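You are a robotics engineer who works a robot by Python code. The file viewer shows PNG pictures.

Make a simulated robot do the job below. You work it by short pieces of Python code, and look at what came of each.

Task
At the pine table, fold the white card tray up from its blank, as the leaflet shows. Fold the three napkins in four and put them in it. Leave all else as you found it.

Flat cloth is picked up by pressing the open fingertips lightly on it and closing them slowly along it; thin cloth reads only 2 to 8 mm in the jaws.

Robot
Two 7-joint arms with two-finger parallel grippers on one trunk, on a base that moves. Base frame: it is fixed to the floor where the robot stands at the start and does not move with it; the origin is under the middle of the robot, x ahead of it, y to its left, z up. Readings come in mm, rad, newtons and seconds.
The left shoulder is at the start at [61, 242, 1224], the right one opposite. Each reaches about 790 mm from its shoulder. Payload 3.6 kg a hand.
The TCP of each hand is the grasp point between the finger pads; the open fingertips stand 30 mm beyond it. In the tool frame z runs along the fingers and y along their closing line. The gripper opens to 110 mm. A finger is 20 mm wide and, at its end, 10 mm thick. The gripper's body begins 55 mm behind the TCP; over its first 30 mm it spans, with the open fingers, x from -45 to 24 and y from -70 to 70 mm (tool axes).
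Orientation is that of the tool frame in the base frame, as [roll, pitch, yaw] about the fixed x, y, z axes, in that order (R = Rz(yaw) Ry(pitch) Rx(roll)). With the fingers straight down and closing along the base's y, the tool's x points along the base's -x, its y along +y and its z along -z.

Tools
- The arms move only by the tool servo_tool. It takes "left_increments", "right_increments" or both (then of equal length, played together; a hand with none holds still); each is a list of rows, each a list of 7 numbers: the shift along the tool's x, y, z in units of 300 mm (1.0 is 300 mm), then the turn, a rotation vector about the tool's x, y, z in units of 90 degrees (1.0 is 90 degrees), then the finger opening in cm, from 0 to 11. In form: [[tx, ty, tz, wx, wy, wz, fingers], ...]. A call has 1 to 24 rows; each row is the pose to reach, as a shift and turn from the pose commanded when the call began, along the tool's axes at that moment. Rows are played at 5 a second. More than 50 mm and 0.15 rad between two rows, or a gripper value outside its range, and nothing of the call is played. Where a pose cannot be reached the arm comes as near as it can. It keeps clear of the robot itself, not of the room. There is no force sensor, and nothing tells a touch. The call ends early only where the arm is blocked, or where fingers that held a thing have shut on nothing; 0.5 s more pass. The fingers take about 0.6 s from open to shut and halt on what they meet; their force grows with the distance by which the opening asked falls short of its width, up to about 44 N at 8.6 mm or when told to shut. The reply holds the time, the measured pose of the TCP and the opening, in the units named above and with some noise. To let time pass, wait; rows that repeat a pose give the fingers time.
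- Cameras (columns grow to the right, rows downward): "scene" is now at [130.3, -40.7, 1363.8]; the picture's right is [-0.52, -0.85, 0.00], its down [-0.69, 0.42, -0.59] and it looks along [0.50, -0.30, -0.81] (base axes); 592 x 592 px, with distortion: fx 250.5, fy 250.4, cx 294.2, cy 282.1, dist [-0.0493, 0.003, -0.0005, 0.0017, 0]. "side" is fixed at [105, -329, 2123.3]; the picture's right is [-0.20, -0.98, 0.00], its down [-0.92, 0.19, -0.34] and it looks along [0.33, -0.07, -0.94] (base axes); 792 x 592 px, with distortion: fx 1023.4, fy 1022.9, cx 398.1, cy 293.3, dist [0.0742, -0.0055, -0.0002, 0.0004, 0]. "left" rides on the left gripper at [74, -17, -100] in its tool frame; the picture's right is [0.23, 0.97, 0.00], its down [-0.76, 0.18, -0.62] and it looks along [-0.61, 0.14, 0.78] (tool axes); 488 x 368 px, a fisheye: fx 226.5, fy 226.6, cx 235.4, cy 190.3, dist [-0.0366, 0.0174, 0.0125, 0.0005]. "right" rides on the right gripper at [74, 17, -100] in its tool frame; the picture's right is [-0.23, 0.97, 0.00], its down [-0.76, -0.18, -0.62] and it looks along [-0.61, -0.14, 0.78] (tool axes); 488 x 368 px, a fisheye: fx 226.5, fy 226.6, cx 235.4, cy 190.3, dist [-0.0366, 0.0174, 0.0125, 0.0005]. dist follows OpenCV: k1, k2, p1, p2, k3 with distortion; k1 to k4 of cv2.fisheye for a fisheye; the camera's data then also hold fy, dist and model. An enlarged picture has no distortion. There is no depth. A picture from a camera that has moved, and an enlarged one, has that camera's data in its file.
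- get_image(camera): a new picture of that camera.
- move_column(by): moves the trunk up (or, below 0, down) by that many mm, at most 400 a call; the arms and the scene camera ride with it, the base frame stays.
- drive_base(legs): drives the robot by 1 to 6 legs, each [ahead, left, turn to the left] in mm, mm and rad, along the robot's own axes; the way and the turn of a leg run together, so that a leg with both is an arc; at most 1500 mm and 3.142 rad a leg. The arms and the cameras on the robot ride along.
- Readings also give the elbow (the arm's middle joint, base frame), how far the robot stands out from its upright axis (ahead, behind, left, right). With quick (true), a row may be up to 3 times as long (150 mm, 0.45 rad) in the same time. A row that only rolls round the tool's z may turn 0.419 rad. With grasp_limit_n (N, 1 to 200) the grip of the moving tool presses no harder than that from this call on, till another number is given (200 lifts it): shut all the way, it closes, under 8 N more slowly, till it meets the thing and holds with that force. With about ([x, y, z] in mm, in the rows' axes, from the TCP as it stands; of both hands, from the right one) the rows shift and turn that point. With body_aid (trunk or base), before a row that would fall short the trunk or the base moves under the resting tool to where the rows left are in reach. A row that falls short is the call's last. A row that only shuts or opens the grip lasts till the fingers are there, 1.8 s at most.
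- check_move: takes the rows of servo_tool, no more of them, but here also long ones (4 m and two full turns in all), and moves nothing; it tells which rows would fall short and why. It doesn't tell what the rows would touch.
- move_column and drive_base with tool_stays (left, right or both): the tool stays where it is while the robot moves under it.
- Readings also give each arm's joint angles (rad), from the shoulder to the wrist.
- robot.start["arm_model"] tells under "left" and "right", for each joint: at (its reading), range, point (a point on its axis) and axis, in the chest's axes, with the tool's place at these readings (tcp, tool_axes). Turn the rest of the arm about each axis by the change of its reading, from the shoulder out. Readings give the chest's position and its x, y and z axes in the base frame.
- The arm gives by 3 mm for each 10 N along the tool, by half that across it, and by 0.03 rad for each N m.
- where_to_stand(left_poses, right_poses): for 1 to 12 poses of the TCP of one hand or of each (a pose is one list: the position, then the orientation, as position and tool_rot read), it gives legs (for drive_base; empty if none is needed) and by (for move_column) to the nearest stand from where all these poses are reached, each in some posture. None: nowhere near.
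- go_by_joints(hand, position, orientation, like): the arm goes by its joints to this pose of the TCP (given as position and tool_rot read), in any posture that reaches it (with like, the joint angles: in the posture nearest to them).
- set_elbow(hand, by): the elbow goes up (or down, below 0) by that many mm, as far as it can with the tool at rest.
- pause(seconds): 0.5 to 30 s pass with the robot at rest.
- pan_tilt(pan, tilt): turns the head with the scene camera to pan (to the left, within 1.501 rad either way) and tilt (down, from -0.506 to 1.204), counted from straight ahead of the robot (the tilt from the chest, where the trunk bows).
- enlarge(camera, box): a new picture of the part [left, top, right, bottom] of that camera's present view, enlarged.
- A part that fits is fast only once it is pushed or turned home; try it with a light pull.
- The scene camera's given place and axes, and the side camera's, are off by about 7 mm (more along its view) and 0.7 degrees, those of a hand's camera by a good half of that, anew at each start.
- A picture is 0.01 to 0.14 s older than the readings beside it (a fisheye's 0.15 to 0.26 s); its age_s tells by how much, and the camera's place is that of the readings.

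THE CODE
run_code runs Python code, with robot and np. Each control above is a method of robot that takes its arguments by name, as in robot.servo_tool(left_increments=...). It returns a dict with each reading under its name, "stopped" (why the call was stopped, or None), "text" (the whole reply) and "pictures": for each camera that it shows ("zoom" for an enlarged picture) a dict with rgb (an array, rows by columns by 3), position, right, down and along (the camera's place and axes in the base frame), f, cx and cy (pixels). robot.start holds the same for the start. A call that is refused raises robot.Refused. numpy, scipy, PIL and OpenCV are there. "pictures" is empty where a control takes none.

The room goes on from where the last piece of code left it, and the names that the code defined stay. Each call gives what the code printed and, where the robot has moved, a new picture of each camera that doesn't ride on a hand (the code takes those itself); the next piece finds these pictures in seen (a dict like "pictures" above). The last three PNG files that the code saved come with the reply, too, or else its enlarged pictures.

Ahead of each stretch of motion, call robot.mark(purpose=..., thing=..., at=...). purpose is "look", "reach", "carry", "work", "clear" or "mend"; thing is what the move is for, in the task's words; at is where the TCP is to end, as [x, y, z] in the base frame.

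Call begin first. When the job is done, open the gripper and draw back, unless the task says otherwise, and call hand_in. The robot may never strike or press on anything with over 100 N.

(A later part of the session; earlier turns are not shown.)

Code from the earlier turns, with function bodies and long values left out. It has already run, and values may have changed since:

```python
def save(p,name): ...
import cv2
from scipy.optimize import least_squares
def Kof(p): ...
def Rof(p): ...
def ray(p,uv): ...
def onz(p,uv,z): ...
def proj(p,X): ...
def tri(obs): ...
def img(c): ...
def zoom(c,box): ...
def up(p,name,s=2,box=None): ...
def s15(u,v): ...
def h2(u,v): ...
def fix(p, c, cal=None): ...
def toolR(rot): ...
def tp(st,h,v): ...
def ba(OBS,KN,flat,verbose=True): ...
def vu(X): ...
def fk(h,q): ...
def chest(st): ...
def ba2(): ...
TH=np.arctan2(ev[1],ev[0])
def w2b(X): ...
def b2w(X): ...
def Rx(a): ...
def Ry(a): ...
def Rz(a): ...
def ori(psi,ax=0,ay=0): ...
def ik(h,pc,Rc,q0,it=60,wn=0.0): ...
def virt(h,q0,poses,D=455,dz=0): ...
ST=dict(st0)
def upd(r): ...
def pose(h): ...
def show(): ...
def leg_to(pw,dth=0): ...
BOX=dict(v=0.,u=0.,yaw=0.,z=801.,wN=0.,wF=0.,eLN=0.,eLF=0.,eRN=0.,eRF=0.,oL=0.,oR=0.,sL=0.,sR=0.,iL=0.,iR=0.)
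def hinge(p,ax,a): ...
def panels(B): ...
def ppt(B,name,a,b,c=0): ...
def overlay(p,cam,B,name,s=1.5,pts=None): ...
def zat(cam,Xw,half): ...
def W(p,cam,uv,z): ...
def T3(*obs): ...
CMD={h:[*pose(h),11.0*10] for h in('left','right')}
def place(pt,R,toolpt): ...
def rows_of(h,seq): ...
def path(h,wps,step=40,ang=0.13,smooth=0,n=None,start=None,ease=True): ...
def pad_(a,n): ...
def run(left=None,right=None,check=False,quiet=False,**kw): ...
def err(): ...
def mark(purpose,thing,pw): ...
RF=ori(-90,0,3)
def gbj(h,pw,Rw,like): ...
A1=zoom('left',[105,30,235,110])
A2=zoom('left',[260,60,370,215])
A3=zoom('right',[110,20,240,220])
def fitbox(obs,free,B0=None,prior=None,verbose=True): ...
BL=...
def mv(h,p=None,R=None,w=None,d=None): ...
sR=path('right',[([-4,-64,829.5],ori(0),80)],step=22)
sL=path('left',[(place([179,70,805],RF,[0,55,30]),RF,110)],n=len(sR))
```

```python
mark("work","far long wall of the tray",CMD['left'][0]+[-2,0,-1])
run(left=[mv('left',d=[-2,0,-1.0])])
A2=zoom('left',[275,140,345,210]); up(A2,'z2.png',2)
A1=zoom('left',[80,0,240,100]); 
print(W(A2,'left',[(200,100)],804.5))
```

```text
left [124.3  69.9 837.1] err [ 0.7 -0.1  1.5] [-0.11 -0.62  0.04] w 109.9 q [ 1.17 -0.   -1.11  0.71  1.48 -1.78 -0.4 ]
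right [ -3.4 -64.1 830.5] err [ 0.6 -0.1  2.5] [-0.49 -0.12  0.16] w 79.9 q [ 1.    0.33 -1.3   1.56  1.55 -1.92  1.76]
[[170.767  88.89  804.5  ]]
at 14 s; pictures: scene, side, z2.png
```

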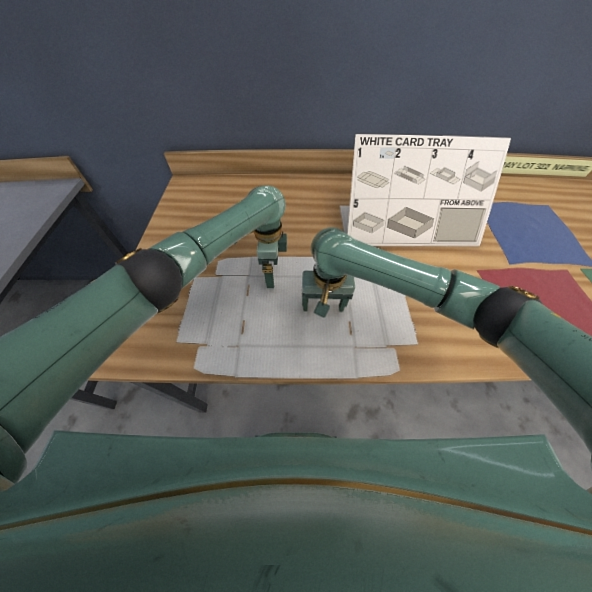

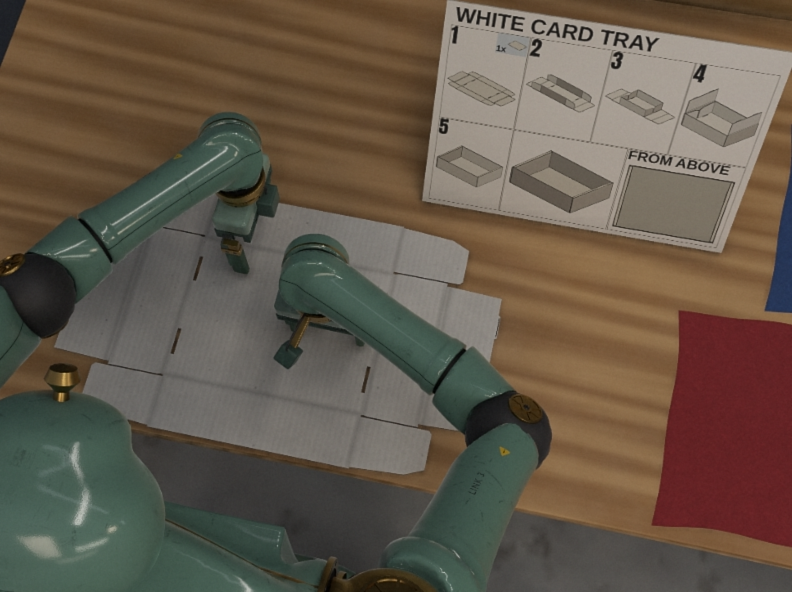

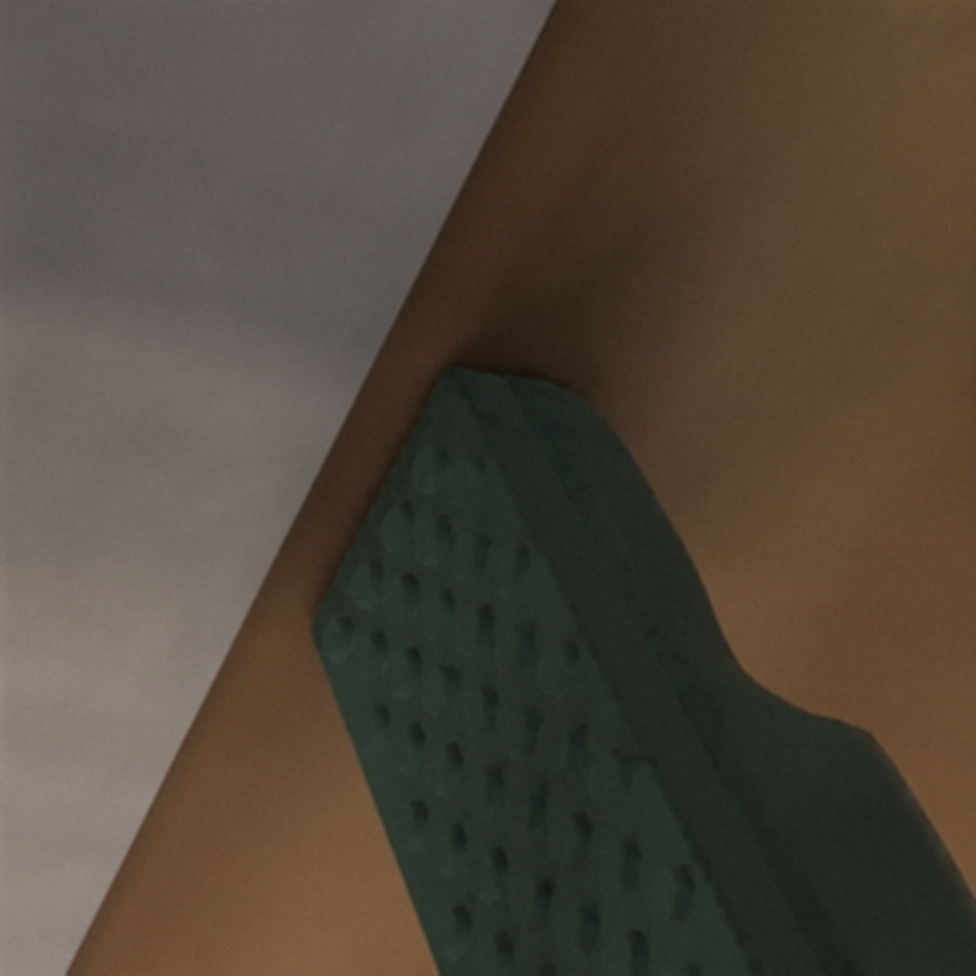

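```python
rim=W(A2,'left',[h2(557,0),h2(330,450),h2(68,975)],806.3); print(rim, b2w(tp(ST,'left',[0,55,30])))
vr=rim[1,0]; vc=vr-72
def padF(v,z,R=None): 
    R=RF if R is None else R
    return (place([v,70,z],R,[0,55,30]),R,110)
seq=[padF(vr+1.0,804.0),padF(vr-1.5,804.1),padF(vr-2.0,804.3)]
for a in (2,5,9,14,19,25):
    seq.append(padF(vc+69.8*np.cos(np.radians(a)),804.5+70*np.sin(np.radians(a))))
mark("work","far long wall of the tray",seq[-1][0])
run(left=seq)
a=img('left'); overlay(a,'left',None,'z2.png',2)
a=zoom('scene',[170,190,430,400]); overlay(a,'scene',BOX,'z1.png')
```

```text
[[172.771 102.036 806.3  ]
 [172.866  74.106 806.3  ]
 [173.191  31.326 806.3  ]] [178.011  69.84  804.839]
left [109.7  70.4 867.9] err [-1.1  0.4  1. ] [-0.   -0.27 -0.08] w 109.9 q [ 1.16  0.08 -1.1   0.94  1.58 -1.95 -0.21]
right [ -4.1 -63.9 830.5] err [-0.1  0.1  2.5] [-0.49 -0.    0.16] w 79.9 q [ 1.    0.33 -1.3   1.56  1.55 -1.92  1.76]
at 17 s; pictures: scene, side, z2.png, z1.png
```

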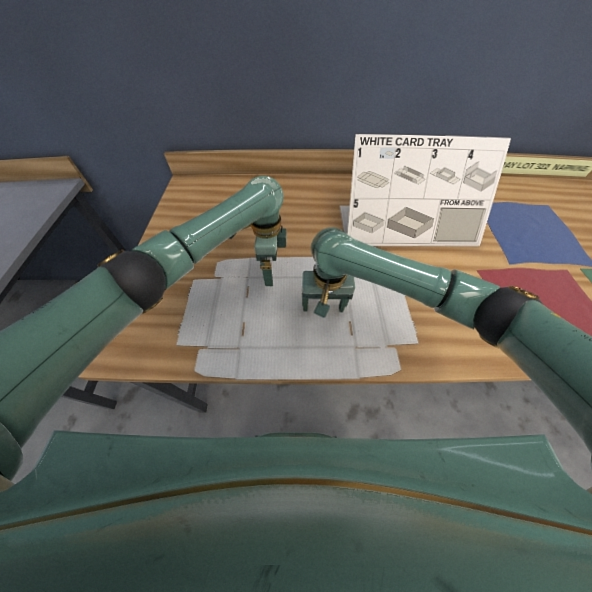

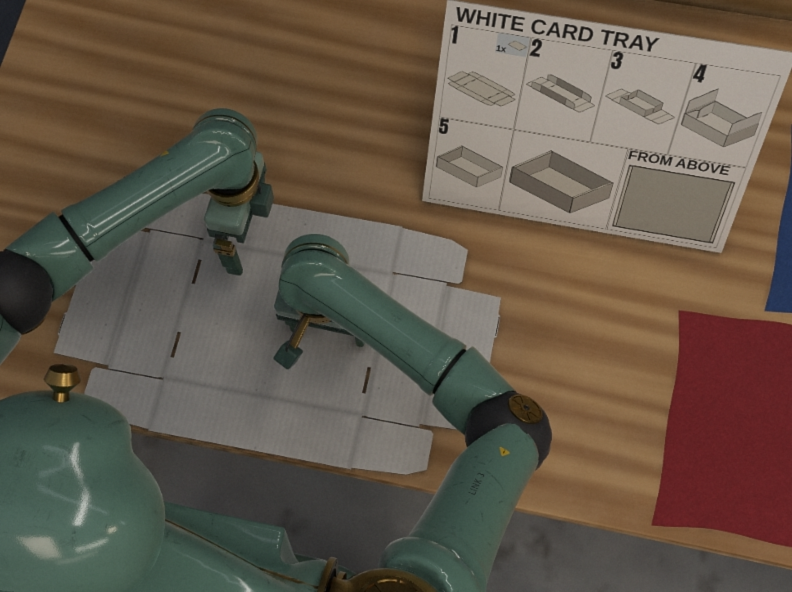

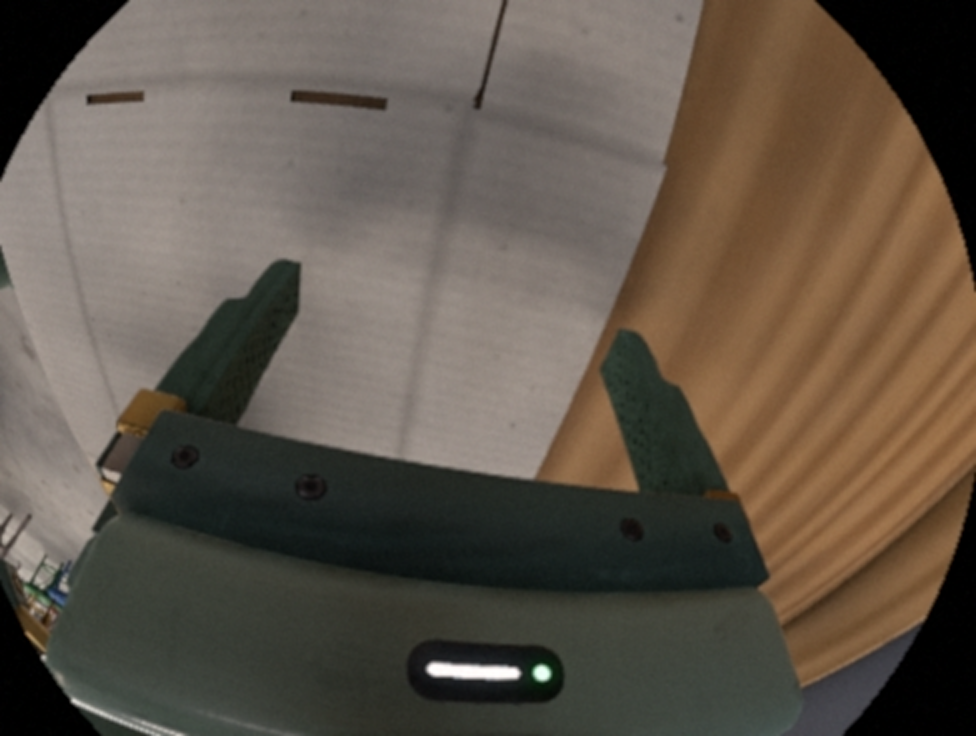

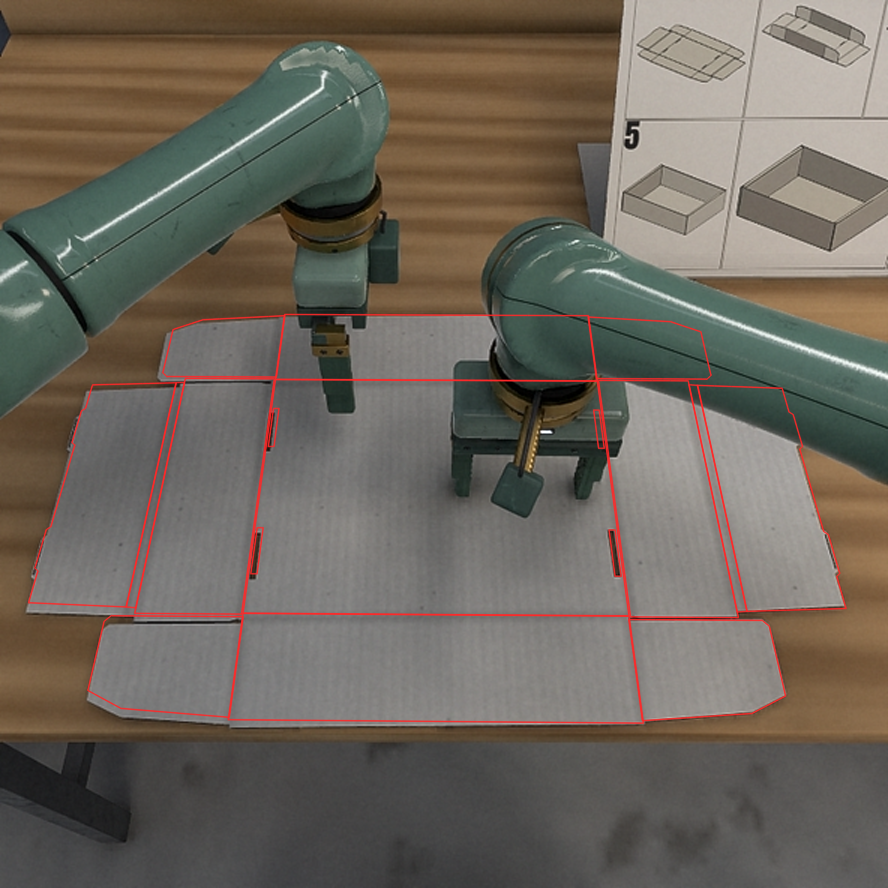

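```python
A2=zoom('left',[260,60,370,215]); up(A2,'z2.png',2)
def edgepts(p,cam,z,rows,x0,x1):
    a=p['rgb'].astype(float); s=(a[...,0]-a[...,2])/(a.sum(2)+1); s=cv2.GaussianBlur(s,(0,0),1.2); out=[]
    for y in rows:
        g=np.diff(s[y,x0:x1]); k=np.argmax(np.abs(g)); out.append((x0+k+0.5,y))
    return W(p,cam,out,z),out
rim,uv=edgepts(A2,'left',806.3,[160,220,280,330],60,330); print(rim,uv)
vr=np.polyval(np.polyfit(rim[:,1],rim[:,0],1),66); print(vr)
def padF(v,z,R=None,u=66,w=110): 
    R=RF if R is None else R
    return (place([v,u,z],R,[0,w/2,30]),R,w)
mark("mend","far long wall of the tray",padF(vr+3,804)[0])
sL=path('left',[padF(vr+3.5,815),padF(vr+3,804.2)],step=10,smooth=4)
sR=path('right',[mv('right',R=ori(0,-1.3,0),d=[0,0,-2.5])],n=len(sL))
run(left=sL,right=sR)
```

```text
[[168.854 126.422 806.3  ]
 [169.316 110.05  806.3  ]
 [169.551  91.227 806.3  ]
 [169.827  73.334 806.3  ]] [(np.float64(255.5), 160), (np.float64(227.5), 220), (np.float64(198.5), 280), (np.float64(174.5), 330)]
169.9906056670092
left [118.8  66.3 837.6] err [-0.9  0.3  0.6] [-0.   -0.22 -0.08] w 109.9 q [ 1.16 -0.   -1.1   0.74  1.48 -1.81 -0.37]
right [ -4.1 -63.5 830.4] err [-0.1  0.5  4.9] [0.58 0.   0.22] w 79.5 q [ 1.    0.33 -1.31  1.56  1.55 -1.92  1.76]
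at 18 s; pictures: scene, side, z2.png
```

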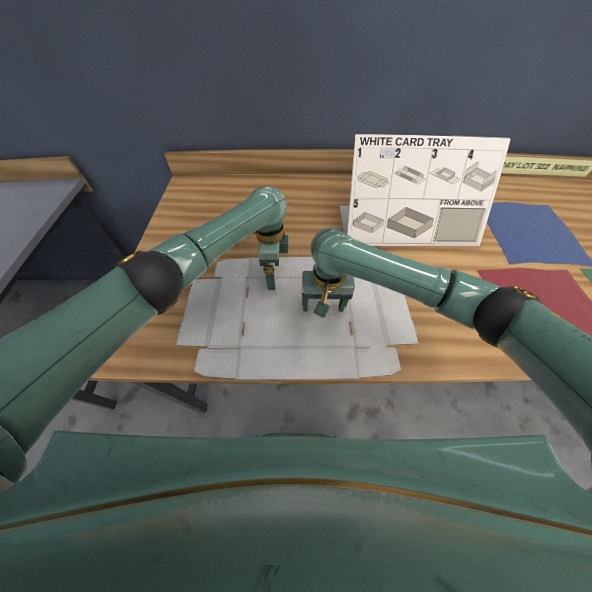

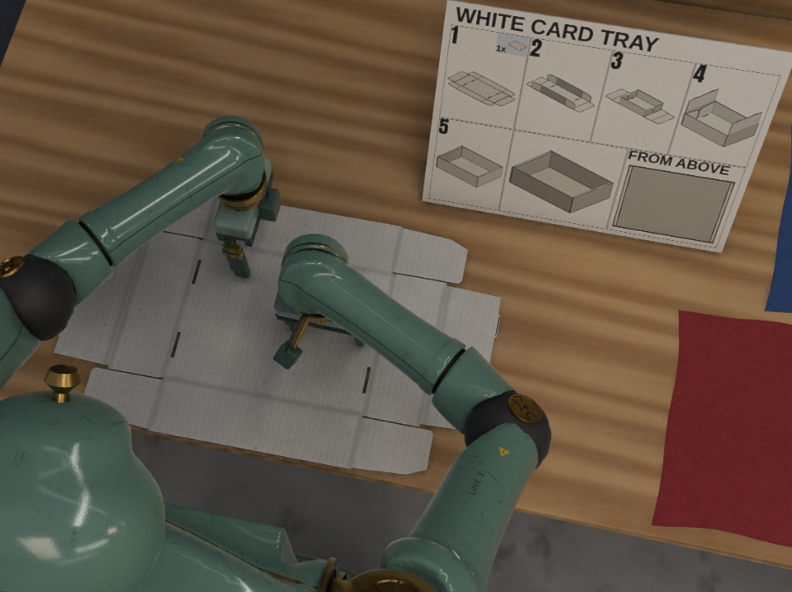

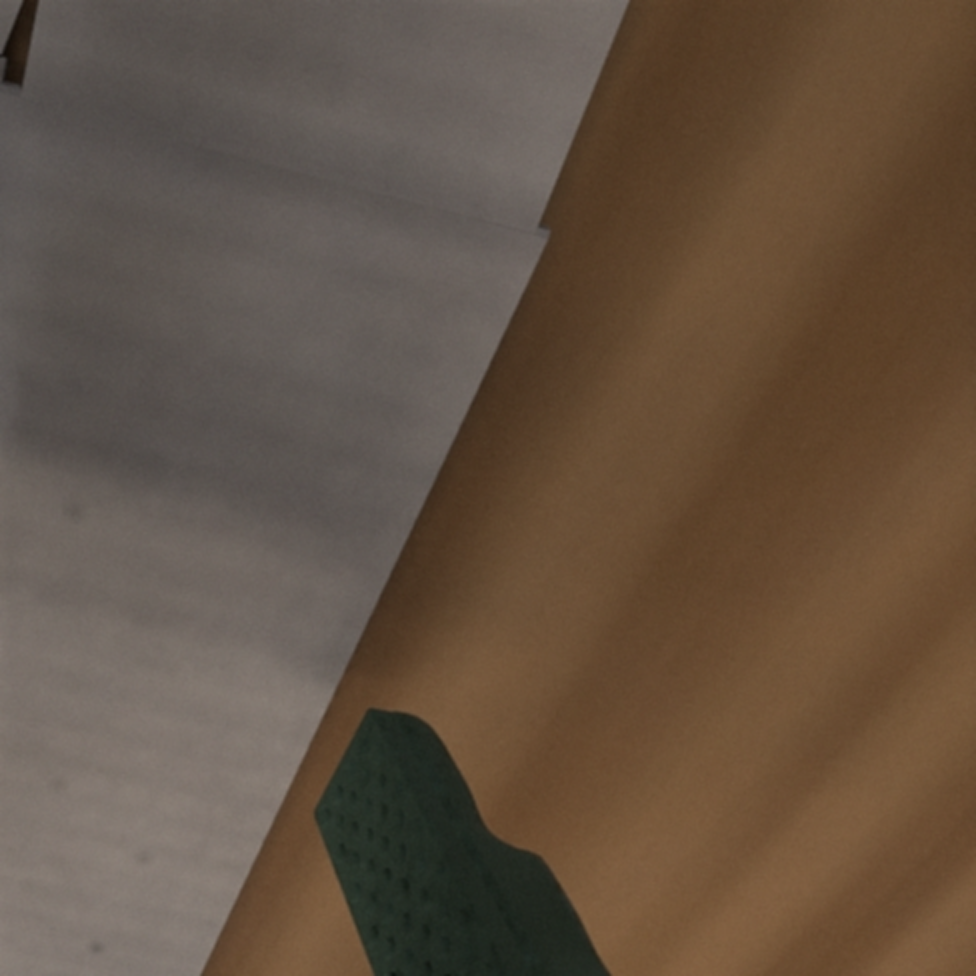

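```python
vc=vr-72
seq=[padF(vr,804.0),padF(vr-3,804.0),padF(vr-5,804.0)]
mark("work","far long wall of the tray",padF(vc+66*np.cos(.4),831)[0])
run(left=seq)
A2=zoom('left',[275,140,345,210]); up(A2,'z1.png',2)
seq=[]
for a in (1,3,6,10,15,20):
    seq.append(padF(vr-5-72*(1-np.cos(np.radians(a)))-min(a,10)*0.2,804.3+72*np.sin(np.radians(a))))
run(left=seq)
a=img('left'); overlay(a,'left',None,'z2.png',2)
a=zoom('scene',[170,190,430,400]); overlay(a,'scene',BOX,'z3.png')
```

```text
left [113.7  66.8 837.9] err [2.1 0.8 1.1] [ 0.12 -0.67  0.15] w 109.9 q [ 1.14  0.03 -1.11  0.82  1.48 -1.83 -0.31]
right [ -4.1 -63.3 830.5] err [-0.1  0.7  5. ] [0.64 0.12 0.45] w 79.9 q [ 1.    0.33 -1.31  1.56  1.55 -1.92  1.76]
left [103.8  66.  863.2] err [-1.5  0.   1.4] [-0.   -0.33 -0.08] w 109.9 q [ 1.14  0.08 -1.1   0.96  1.56 -1.95 -0.2 ]
right [ -4.2 -63.  830.4] err [-0.2  1.   4.9] [0.69 0.   0.45] w 79.9 q [ 1.    0.33 -1.31  1.56  1.55 -1.92  1.76]
at 20 s; pictures: scene, side, z1.png, z2.png, z3.png
```

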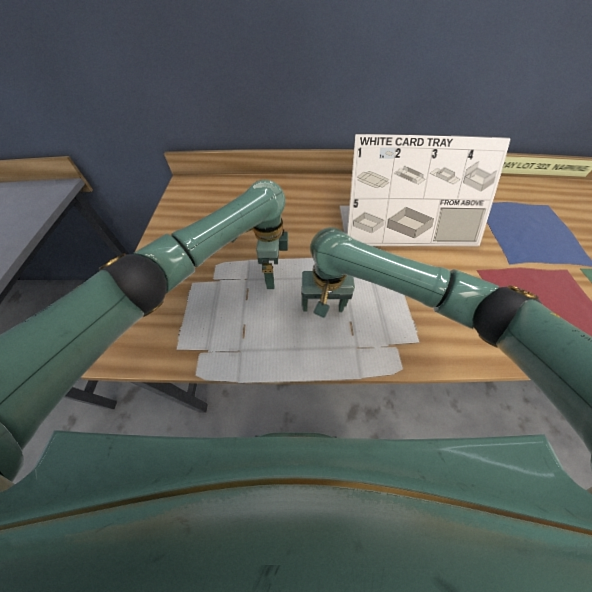

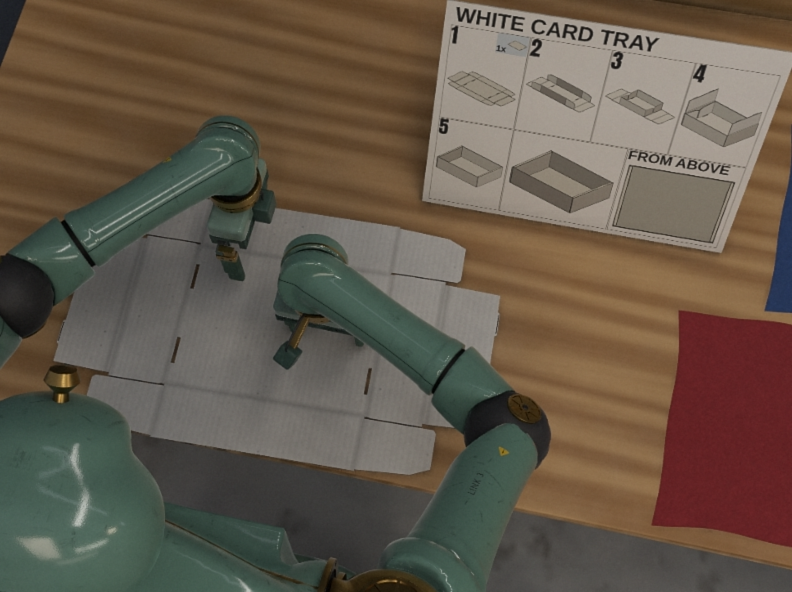

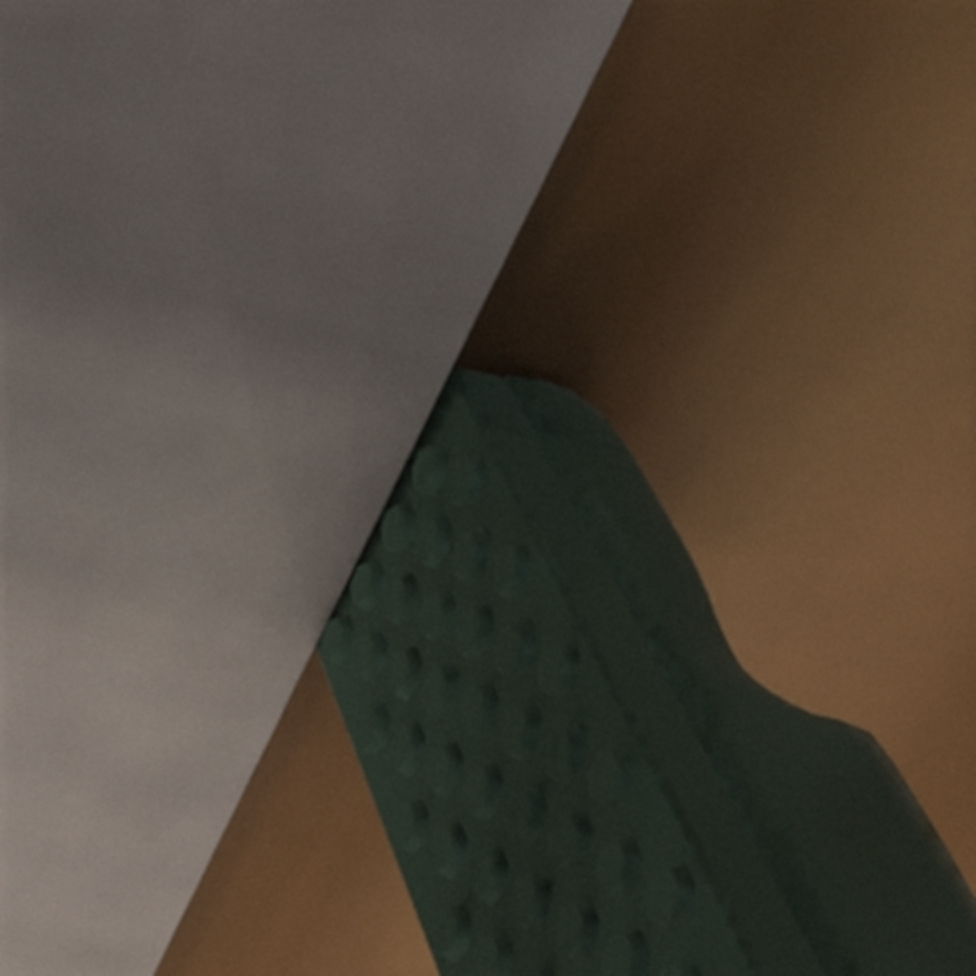

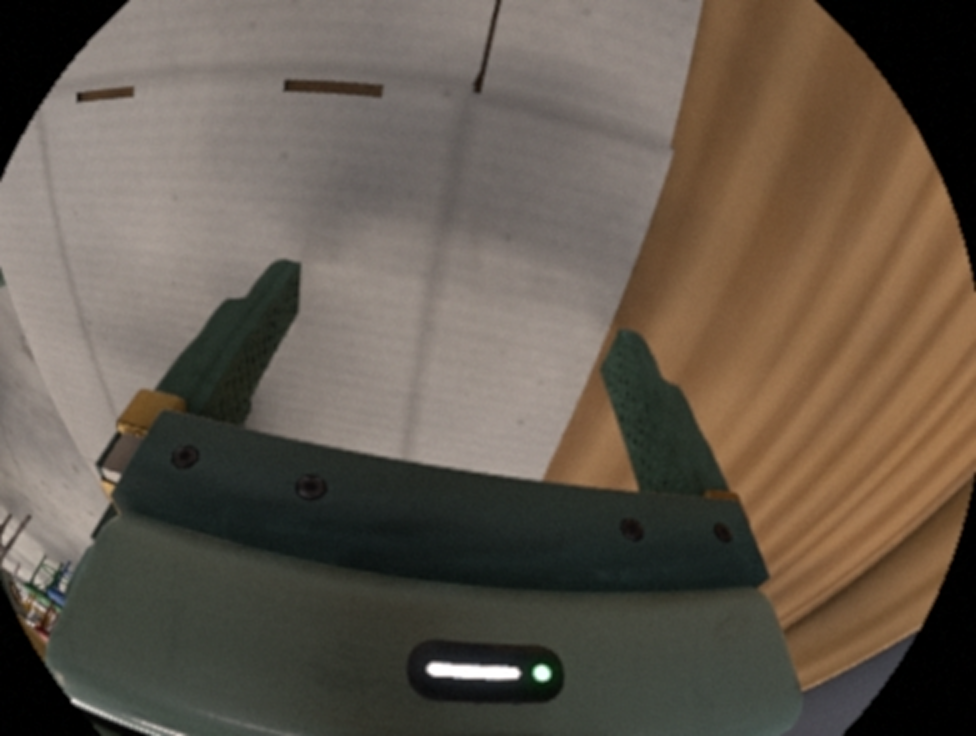

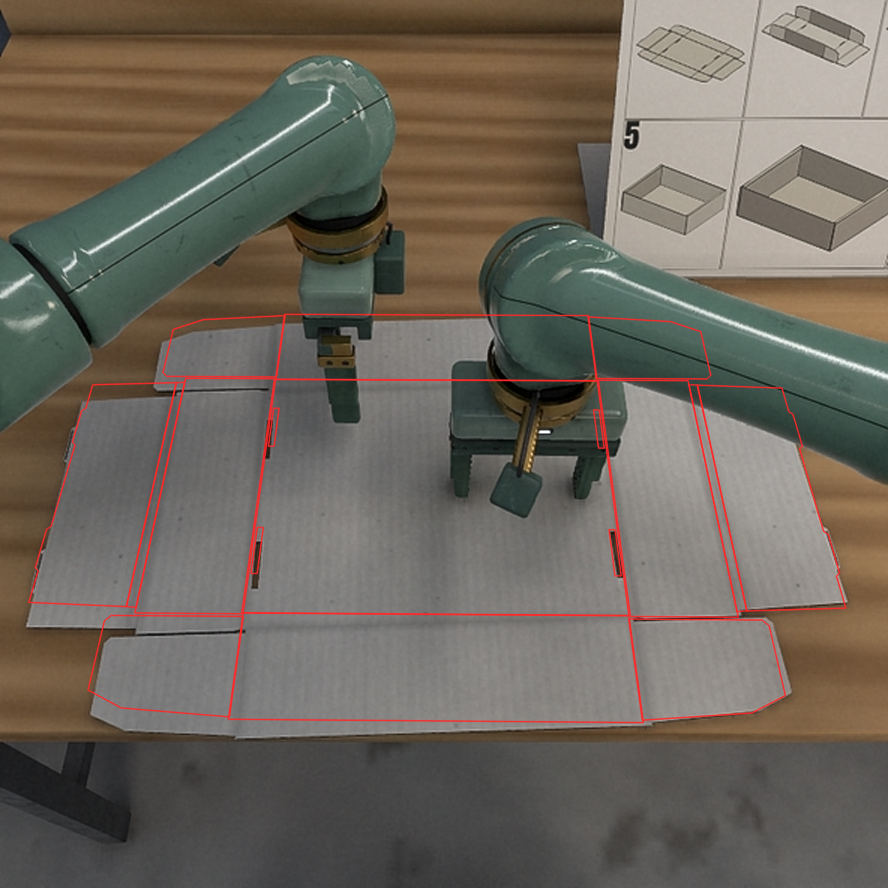

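```python
A2=zoom('left',[260,60,370,215])
rim,uv=edgepts(A2,'left',806.3,[160,220,280,330],60,330); print(rim)
A1=zoom('scene',[185,335,275,400]); up(A1,'z1.png',1.5)
A3=zoom('scene',[325,335,415,400]); up(A3,'z2.png',1.5)
A4=zoom('right',[100,0,400,260]); up(A4,'z3.png',2)
```

```text
[[161.84  123.054 806.3  ]
 [162.595 107.268 806.3  ]
 [163.46   89.197 806.3  ]
 [164.131  71.97  806.3  ]]
at 20 s; pictures: z1.png, z2.png, z3.png
```

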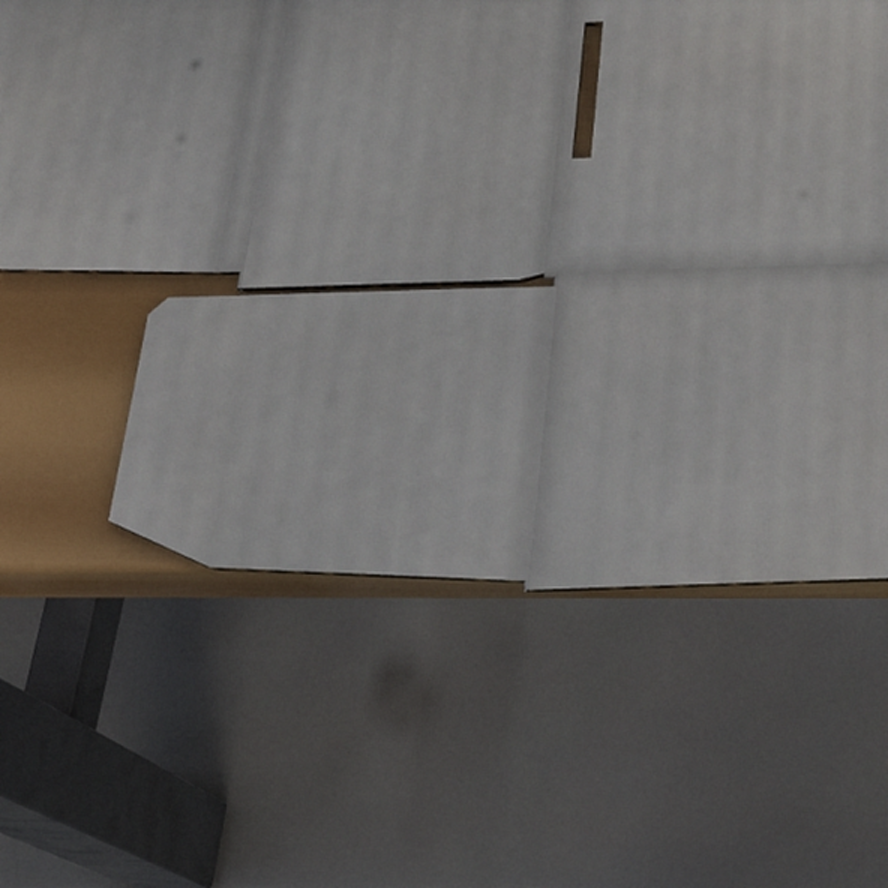

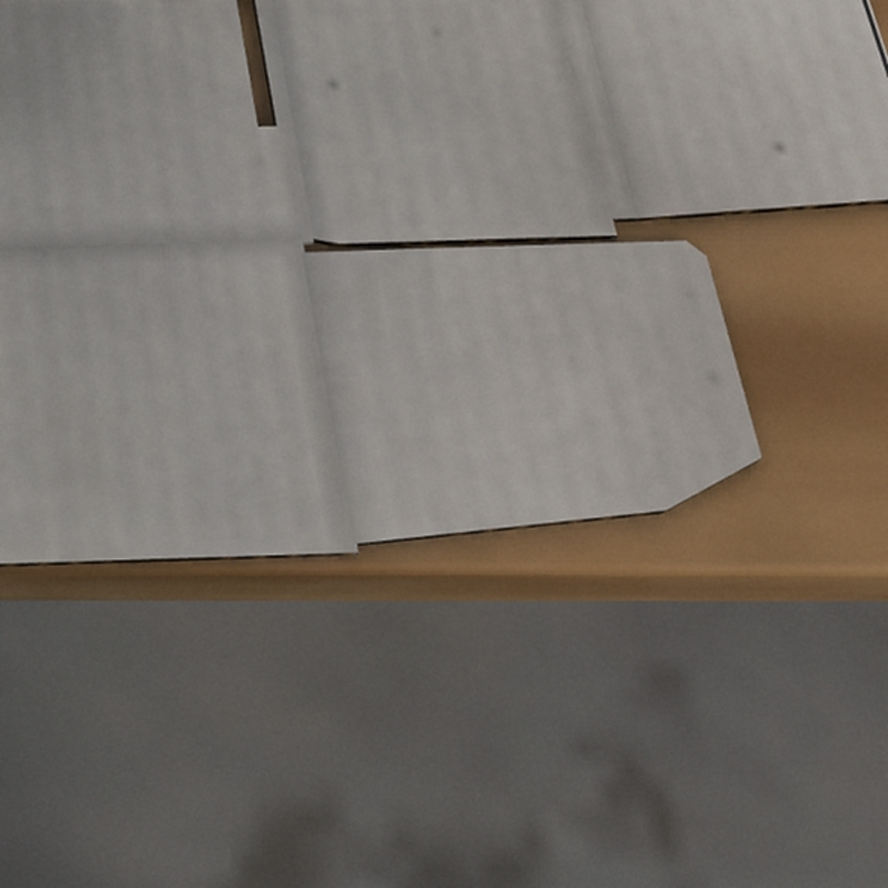

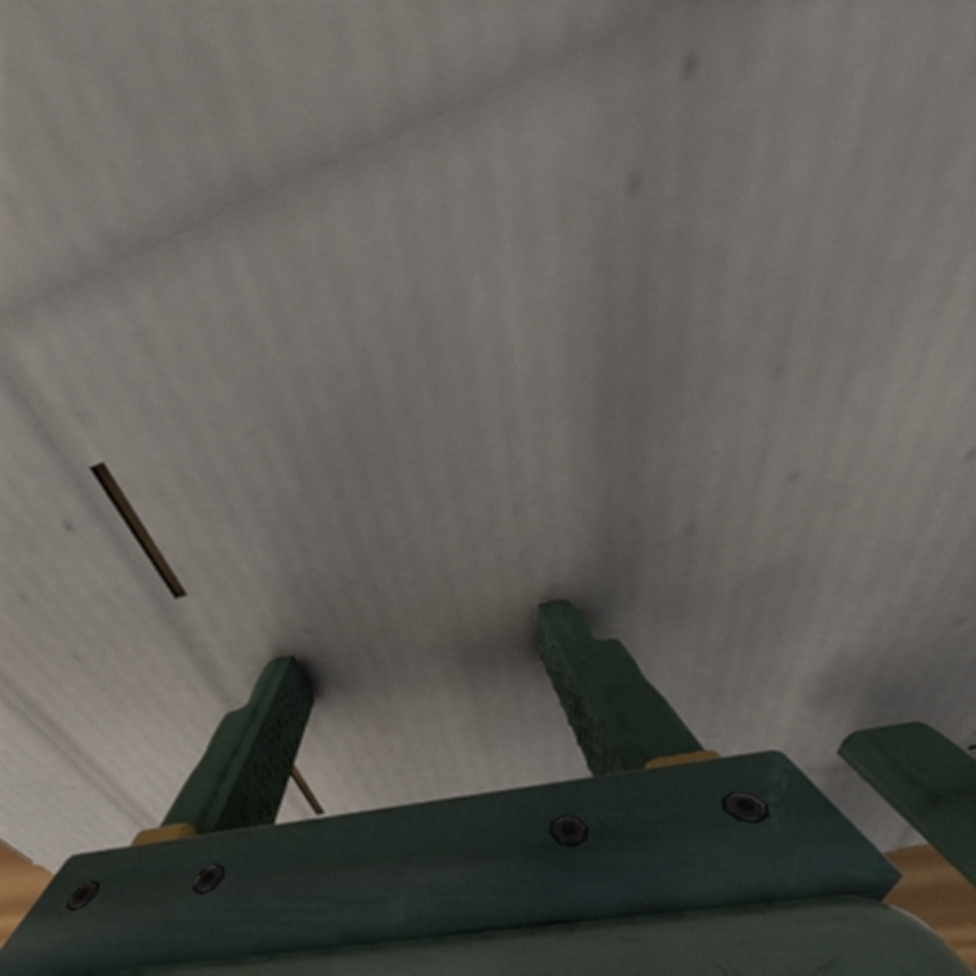

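```python
vr=164.4; RF=ori(-90+2.5,0,2.2)
mark("mend","far long wall of the tray",padF(vr+3,804)[0])
run(left=path('left',[padF(vr+4,816),padF(vr+3.5,804.0)],step=10,smooth=4))
pts=[(vr-1,803.9),(vr-6,804.3),(vr-12,808.3),(vr-18,814),(vr-24,821),(vr-30,829),(vr-36,837)]
seq=[padF(v,z) for v,z in pts]
mark("work","far long wall of the tray",seq[-1][0])
run(left=seq)
a=img('left'); overlay(a,'left',None,'z2.png',2)
a=zoom('scene',[170,190,430,400]); overlay(a,'scene',BOX,'z3.png')
```

```text
left [113.6  63.7 837.2] err [-0.6  0.1  1.1] [-0.1   0.18 -0.4 ] w 109.9 q [ 1.14  0.02 -1.1   0.8   1.48 -1.82 -0.29]
right [ -4.2 -63.  830.5] err [-0.2  1.   5. ] [0.64 0.   0.45] w 79.9 q [ 1.    0.33 -1.31  1.56  1.55 -1.92  1.76]
left [ 74.   63.3 870. ] err [-0.7 -0.3  0.9] [ 0.02  0.07 -0.17] w 109.9 q [ 1.09  0.16 -1.11  1.19  1.61 -2.04  0.02]
right [ -4.1 -63.2 830.4] err [-0.1  0.8  4.9] [0.64 0.   0.45] w 79.9 q [ 1.    0.33 -1.31  1.56  1.55 -1.92  1.76]
at 24 s; pictures: scene, side, z2.png, z3.png
```

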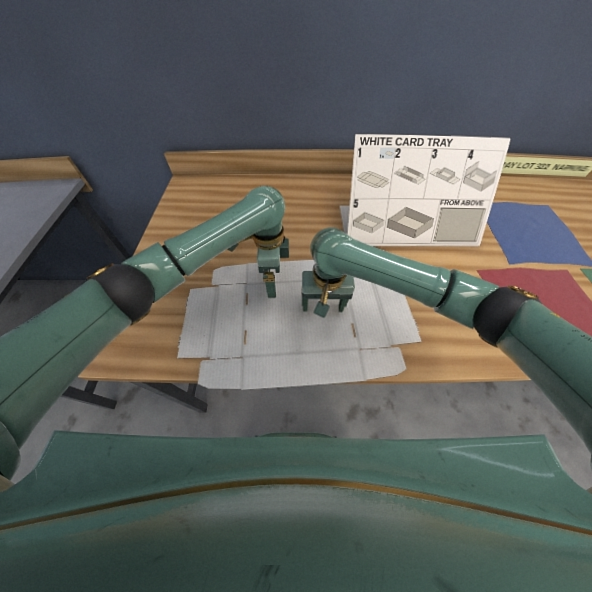

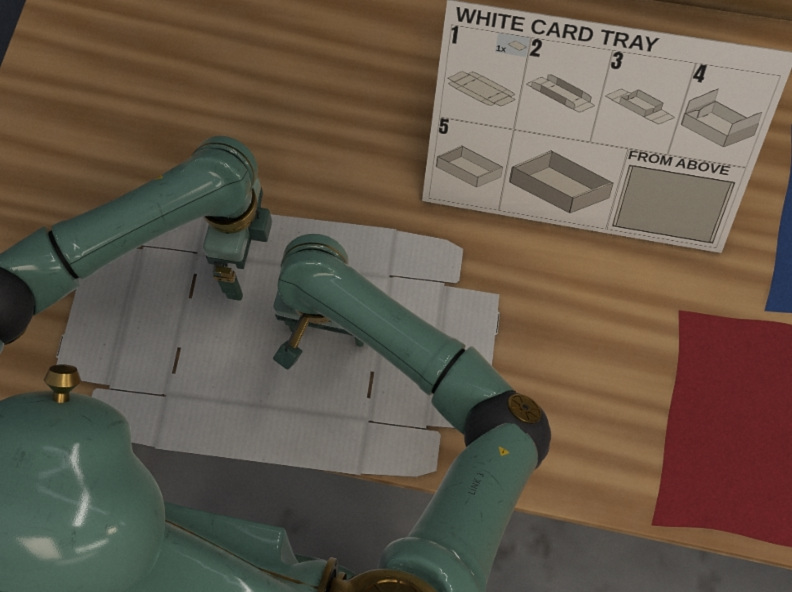

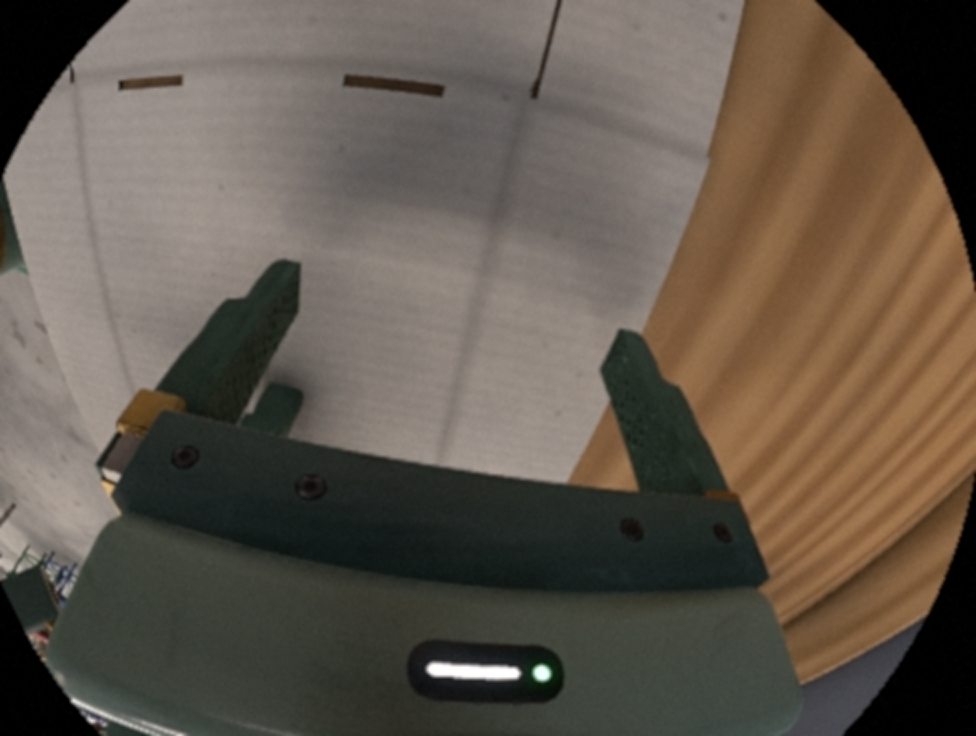

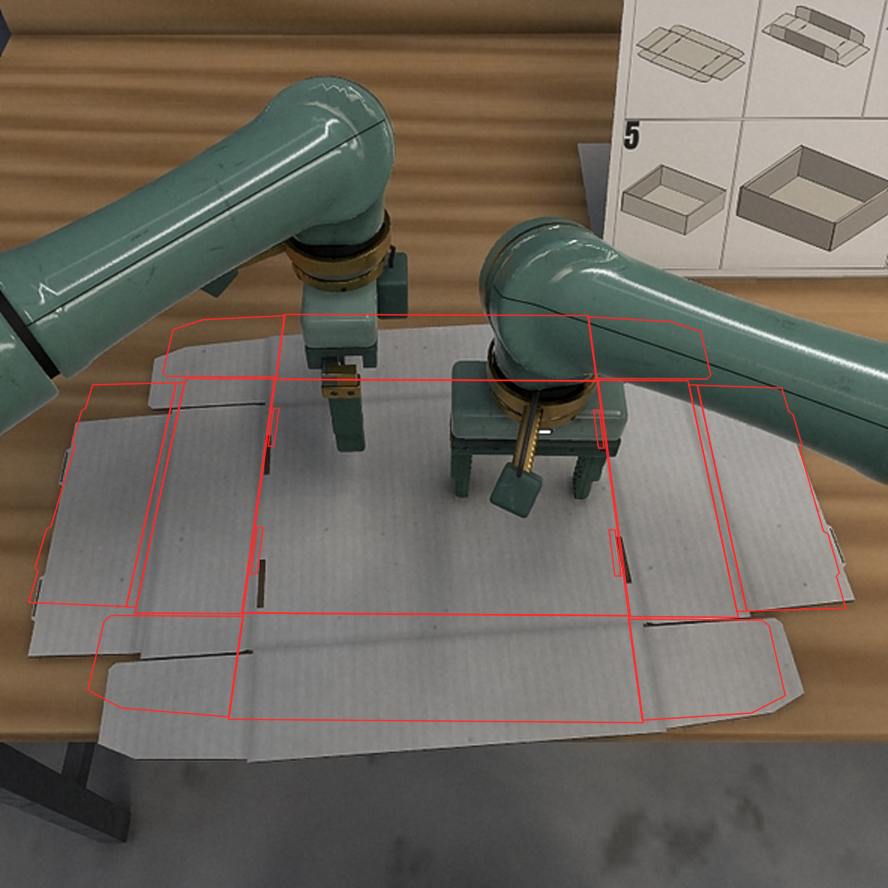

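```python
SA=a
BOX=fitbox([(SA,'scene',s15(248,761),'wN',-174,135.5),(SA,'scene',s15(666,731),'wN',-174,-135.5),(SA,'scene',s15(29,655),'iL',-95.4,288.8),(SA,'scene',s15(854,599),'iR',-95.4,-288.8),(SA,'scene',s15(77,422),'iL',95.4,288.8),(SA,'scene',s15(261.5,584),'base',-54,131.5),(SA,'scene',s15(625,560),'base',-54,-131.5),(SA,'scene',s15(276,336),'wF',174,135.5)],['v','u','yaw'])
print(ppt(BOX,'wN',-174,100),ppt(BOX,'wN',-174,0))
print('edge',W(A1,'scene',[s15(100,597),s15(800,598)],795),W(A3,'scene',[s15(100,600),s15(800,601)],795))
print('cam',b2w(SA['position']))
for ax,ay,u in[(0,-30,100),(0,-40,100),(-20,-40,100),(-35,-45,100),(-45,-50,100)]:
    R=ori(-90+5,ax,ay); p=place([-192,u,790],R,[0,-55,30]); print(ax,ay,p.round(),'wrist',(p-190*R[:,2]).round())
    run(left=path('left',[(p+[0,0,60],R,110),(p,R,110)]),check=True)
```

```text
{'v': -16.03, 'u': -3.08, 'yaw': 4.21} res [-0.4 -0.2  1.3  0.2 -0.1 -0.7  1.6  0.9  0.2 -0.3  0.7 -1.1 -0.3 -0.2 -3.9  0.6]
[-196.904   83.865  801.   ] [-189.558  -15.865  801.   ]
edge [[-187.368  226.491  795.   ]
 [-186.327   67.828  795.   ]] [[-185.323  -83.173  795.   ]
 [-184.291 -240.51   795.   ]]
cam [-308.167    1.265 1364.4  ]
0 -30 [-160.  105.  843.] wrist [-255.  105. 1008.]
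9 rows: left hand would fall short: row 7, 8, 9 (row 7: the arm would meet the robot's body; short by 18.0 mm and 0.035 rad; another posture of the arm reaches the last pose; with body_aid the robot looks for a place from which the rows are in reach)
0 -40 [-169.  105.  848.] wrist [-291.  105.  994.]
9 rows: left hand would fall short: row 6, 7, 8, 9 (row 6: the arm would meet the robot's body; short by 7.0 mm and 0.017 rad; the last pose is in reach with the trunk moved by 50.0 mm; with body_aid the robot looks for a place from which the rows are in reach)
-20 -40 [-169.  124.  843.] wrist [-291.  174.  980.]
9 rows: left hand would fall short: row 7 (row 7: joint 4 at its end (1 is at the shoulder); short by 32.0 mm and 0.105 rad; another posture of the arm reaches the last pose; with body_aid the robot looks for a place from which the rows are in reach)
-35 -45 [-174.  138.  836.] wrist [-309.  215.  946.]
11 rows: left hand would fall short: row 8, 9 (row 8: joint 4 at its end (1 is at the shoulder); short by 5.0 mm and 0.017 rad; another posture of the arm reaches the last pose; with body_aid the robot looks for a place from which the rows are in reach)
-45 -50 [-180.  147.  830.] wrist [-325.  233.  916.]
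12 rows: every row is in reach
at 24 s; pictures: scene, side
```

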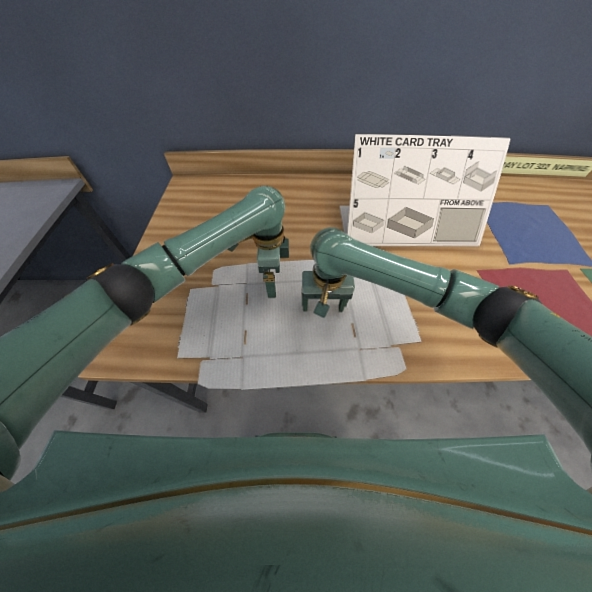

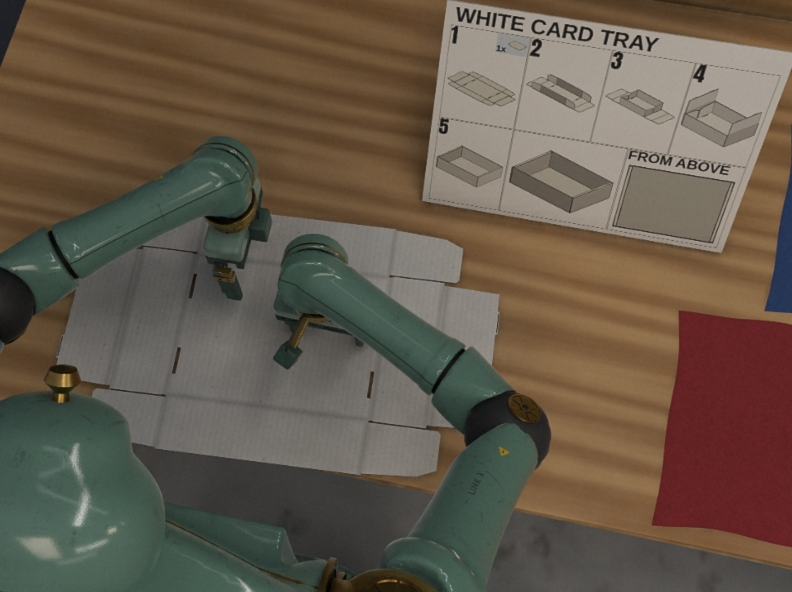

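```python
for back in (90,120):
  for ax,ay,u in[(0,-35,95),(0,-45,95),(-15,-45,95)]:
    R=ori(-90,ax,ay); p=place([-205+back,u,788],R,[0,-55,30]); print(back,ax,ay,p.round(),'wrist',(p-190*R[:,2]).round())
    run(left=path('left',[(p+[-20,0,40],R,110),(p+[-15,0,0],R,110)]),check=True)
```

```text
90 0 -35 [-87.  95. 844.] wrist [-196.   95. 1000.]
7 rows: every row is in reach
90 0 -45 [-97.  95. 848.] wrist [-232.   95.  982.]
9 rows: every row is in reach
90 -15 -45 [-97. 111. 846.] wrist [-232.  145.  976.]
9 rows: every row is in reach
120 0 -35 [-57.  95. 844.] wrist [-166.   95. 1000.]
7 rows: every row is in reach
120 0 -45 [-67.  95. 848.] wrist [-202.   95.  982.]
9 rows: every row is in reach
120 -15 -45 [-67. 111. 846.] wrist [-202.  145.  976.]
9 rows: every row is in reach
at 24 s; pictures: scene, side
```

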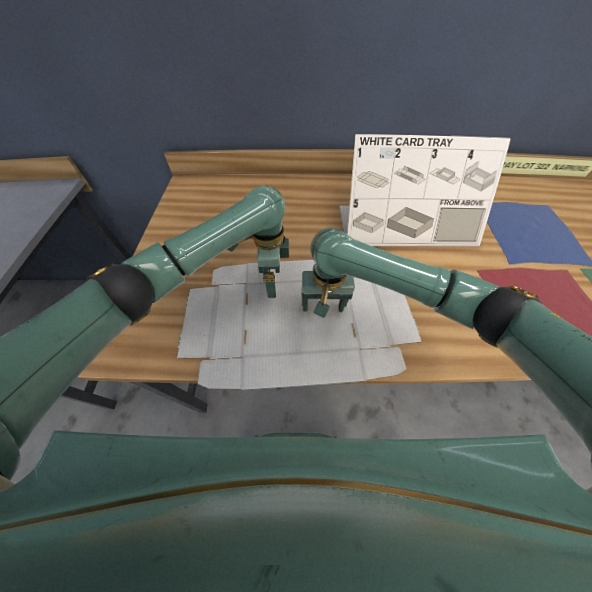

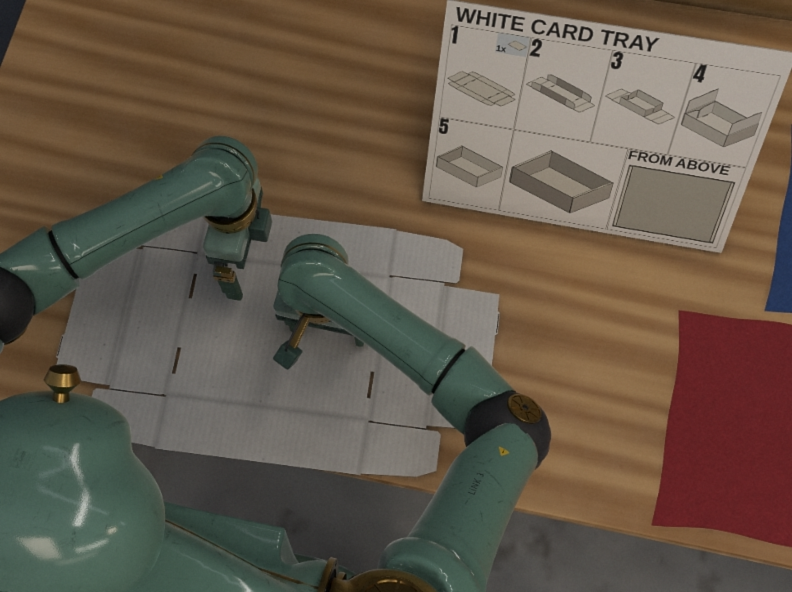

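```python
def drive(legs,stays=None):
    x0=np.array(ST['robot x, y, heading']); 
    r=upd(robot.drive_base(legs=[[float(v) for v in l] for l in legs],**({'tool_stays':stays} if stays else {})))
    x1=np.array(ST['robot x, y, heading']); Rd=Rz(np.degrees(x1[2]-x0[2]))
    for h in('left','right'):
        if stays in(h,'both'): continue
        pb=Rd@(w2b(CMD[h][0])-[x0[0],x0[1],0])+[x1[0],x1[1],0]; CMD[h][0]=b2w(pb); CMD[h][1]=Rd@CMD[h][1]
    print('robot',b2w([x1[0],x1[1],0]).round(1),round(x1[2]-TH,3),'chest z',ST['chest position'][2]); err(); return r
mark("reach","near long wall of the tray",[-230,95,860])
r=drive([[-95,0,0]],'right'); print(r['text'][:300])
```

```text
robot [-540.8   -0.8    0. ] 0.007 chest z 1226.4
left [-20.3  61.3 870.3] err [-1.4  1.9  1.2] [ 0.02  0.01 -0.23] w 109.9 q [ 1.09  0.16 -1.11  1.19  1.61 -2.04  0.02]
right [ -3.3 -63.2 831. ] err [0.7 0.8 5.5] [ 0.52 -0.23  0.33] w 79.9 q [ 1.11  0.14 -1.22  1.04  1.51 -1.8   1.39]
t: 26.5
left_position: [586.4, -185.6, 870.3]
left_tool_rot: [-3.103, -0.002, 1.188]
left_gripper_width: 109.9
left_joint angles: [1.093, 0.157, -1.114, 1.187, 1.614, -2.035, 0.016]
left_elbow: [491.2, 81.0, 1060.8]
right_position: [551.0, -306.1, 831.0]
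right_tool_rot: [-3.128, 0.004, 2.726]
right_
at 26 s; pictures: scene, side
```

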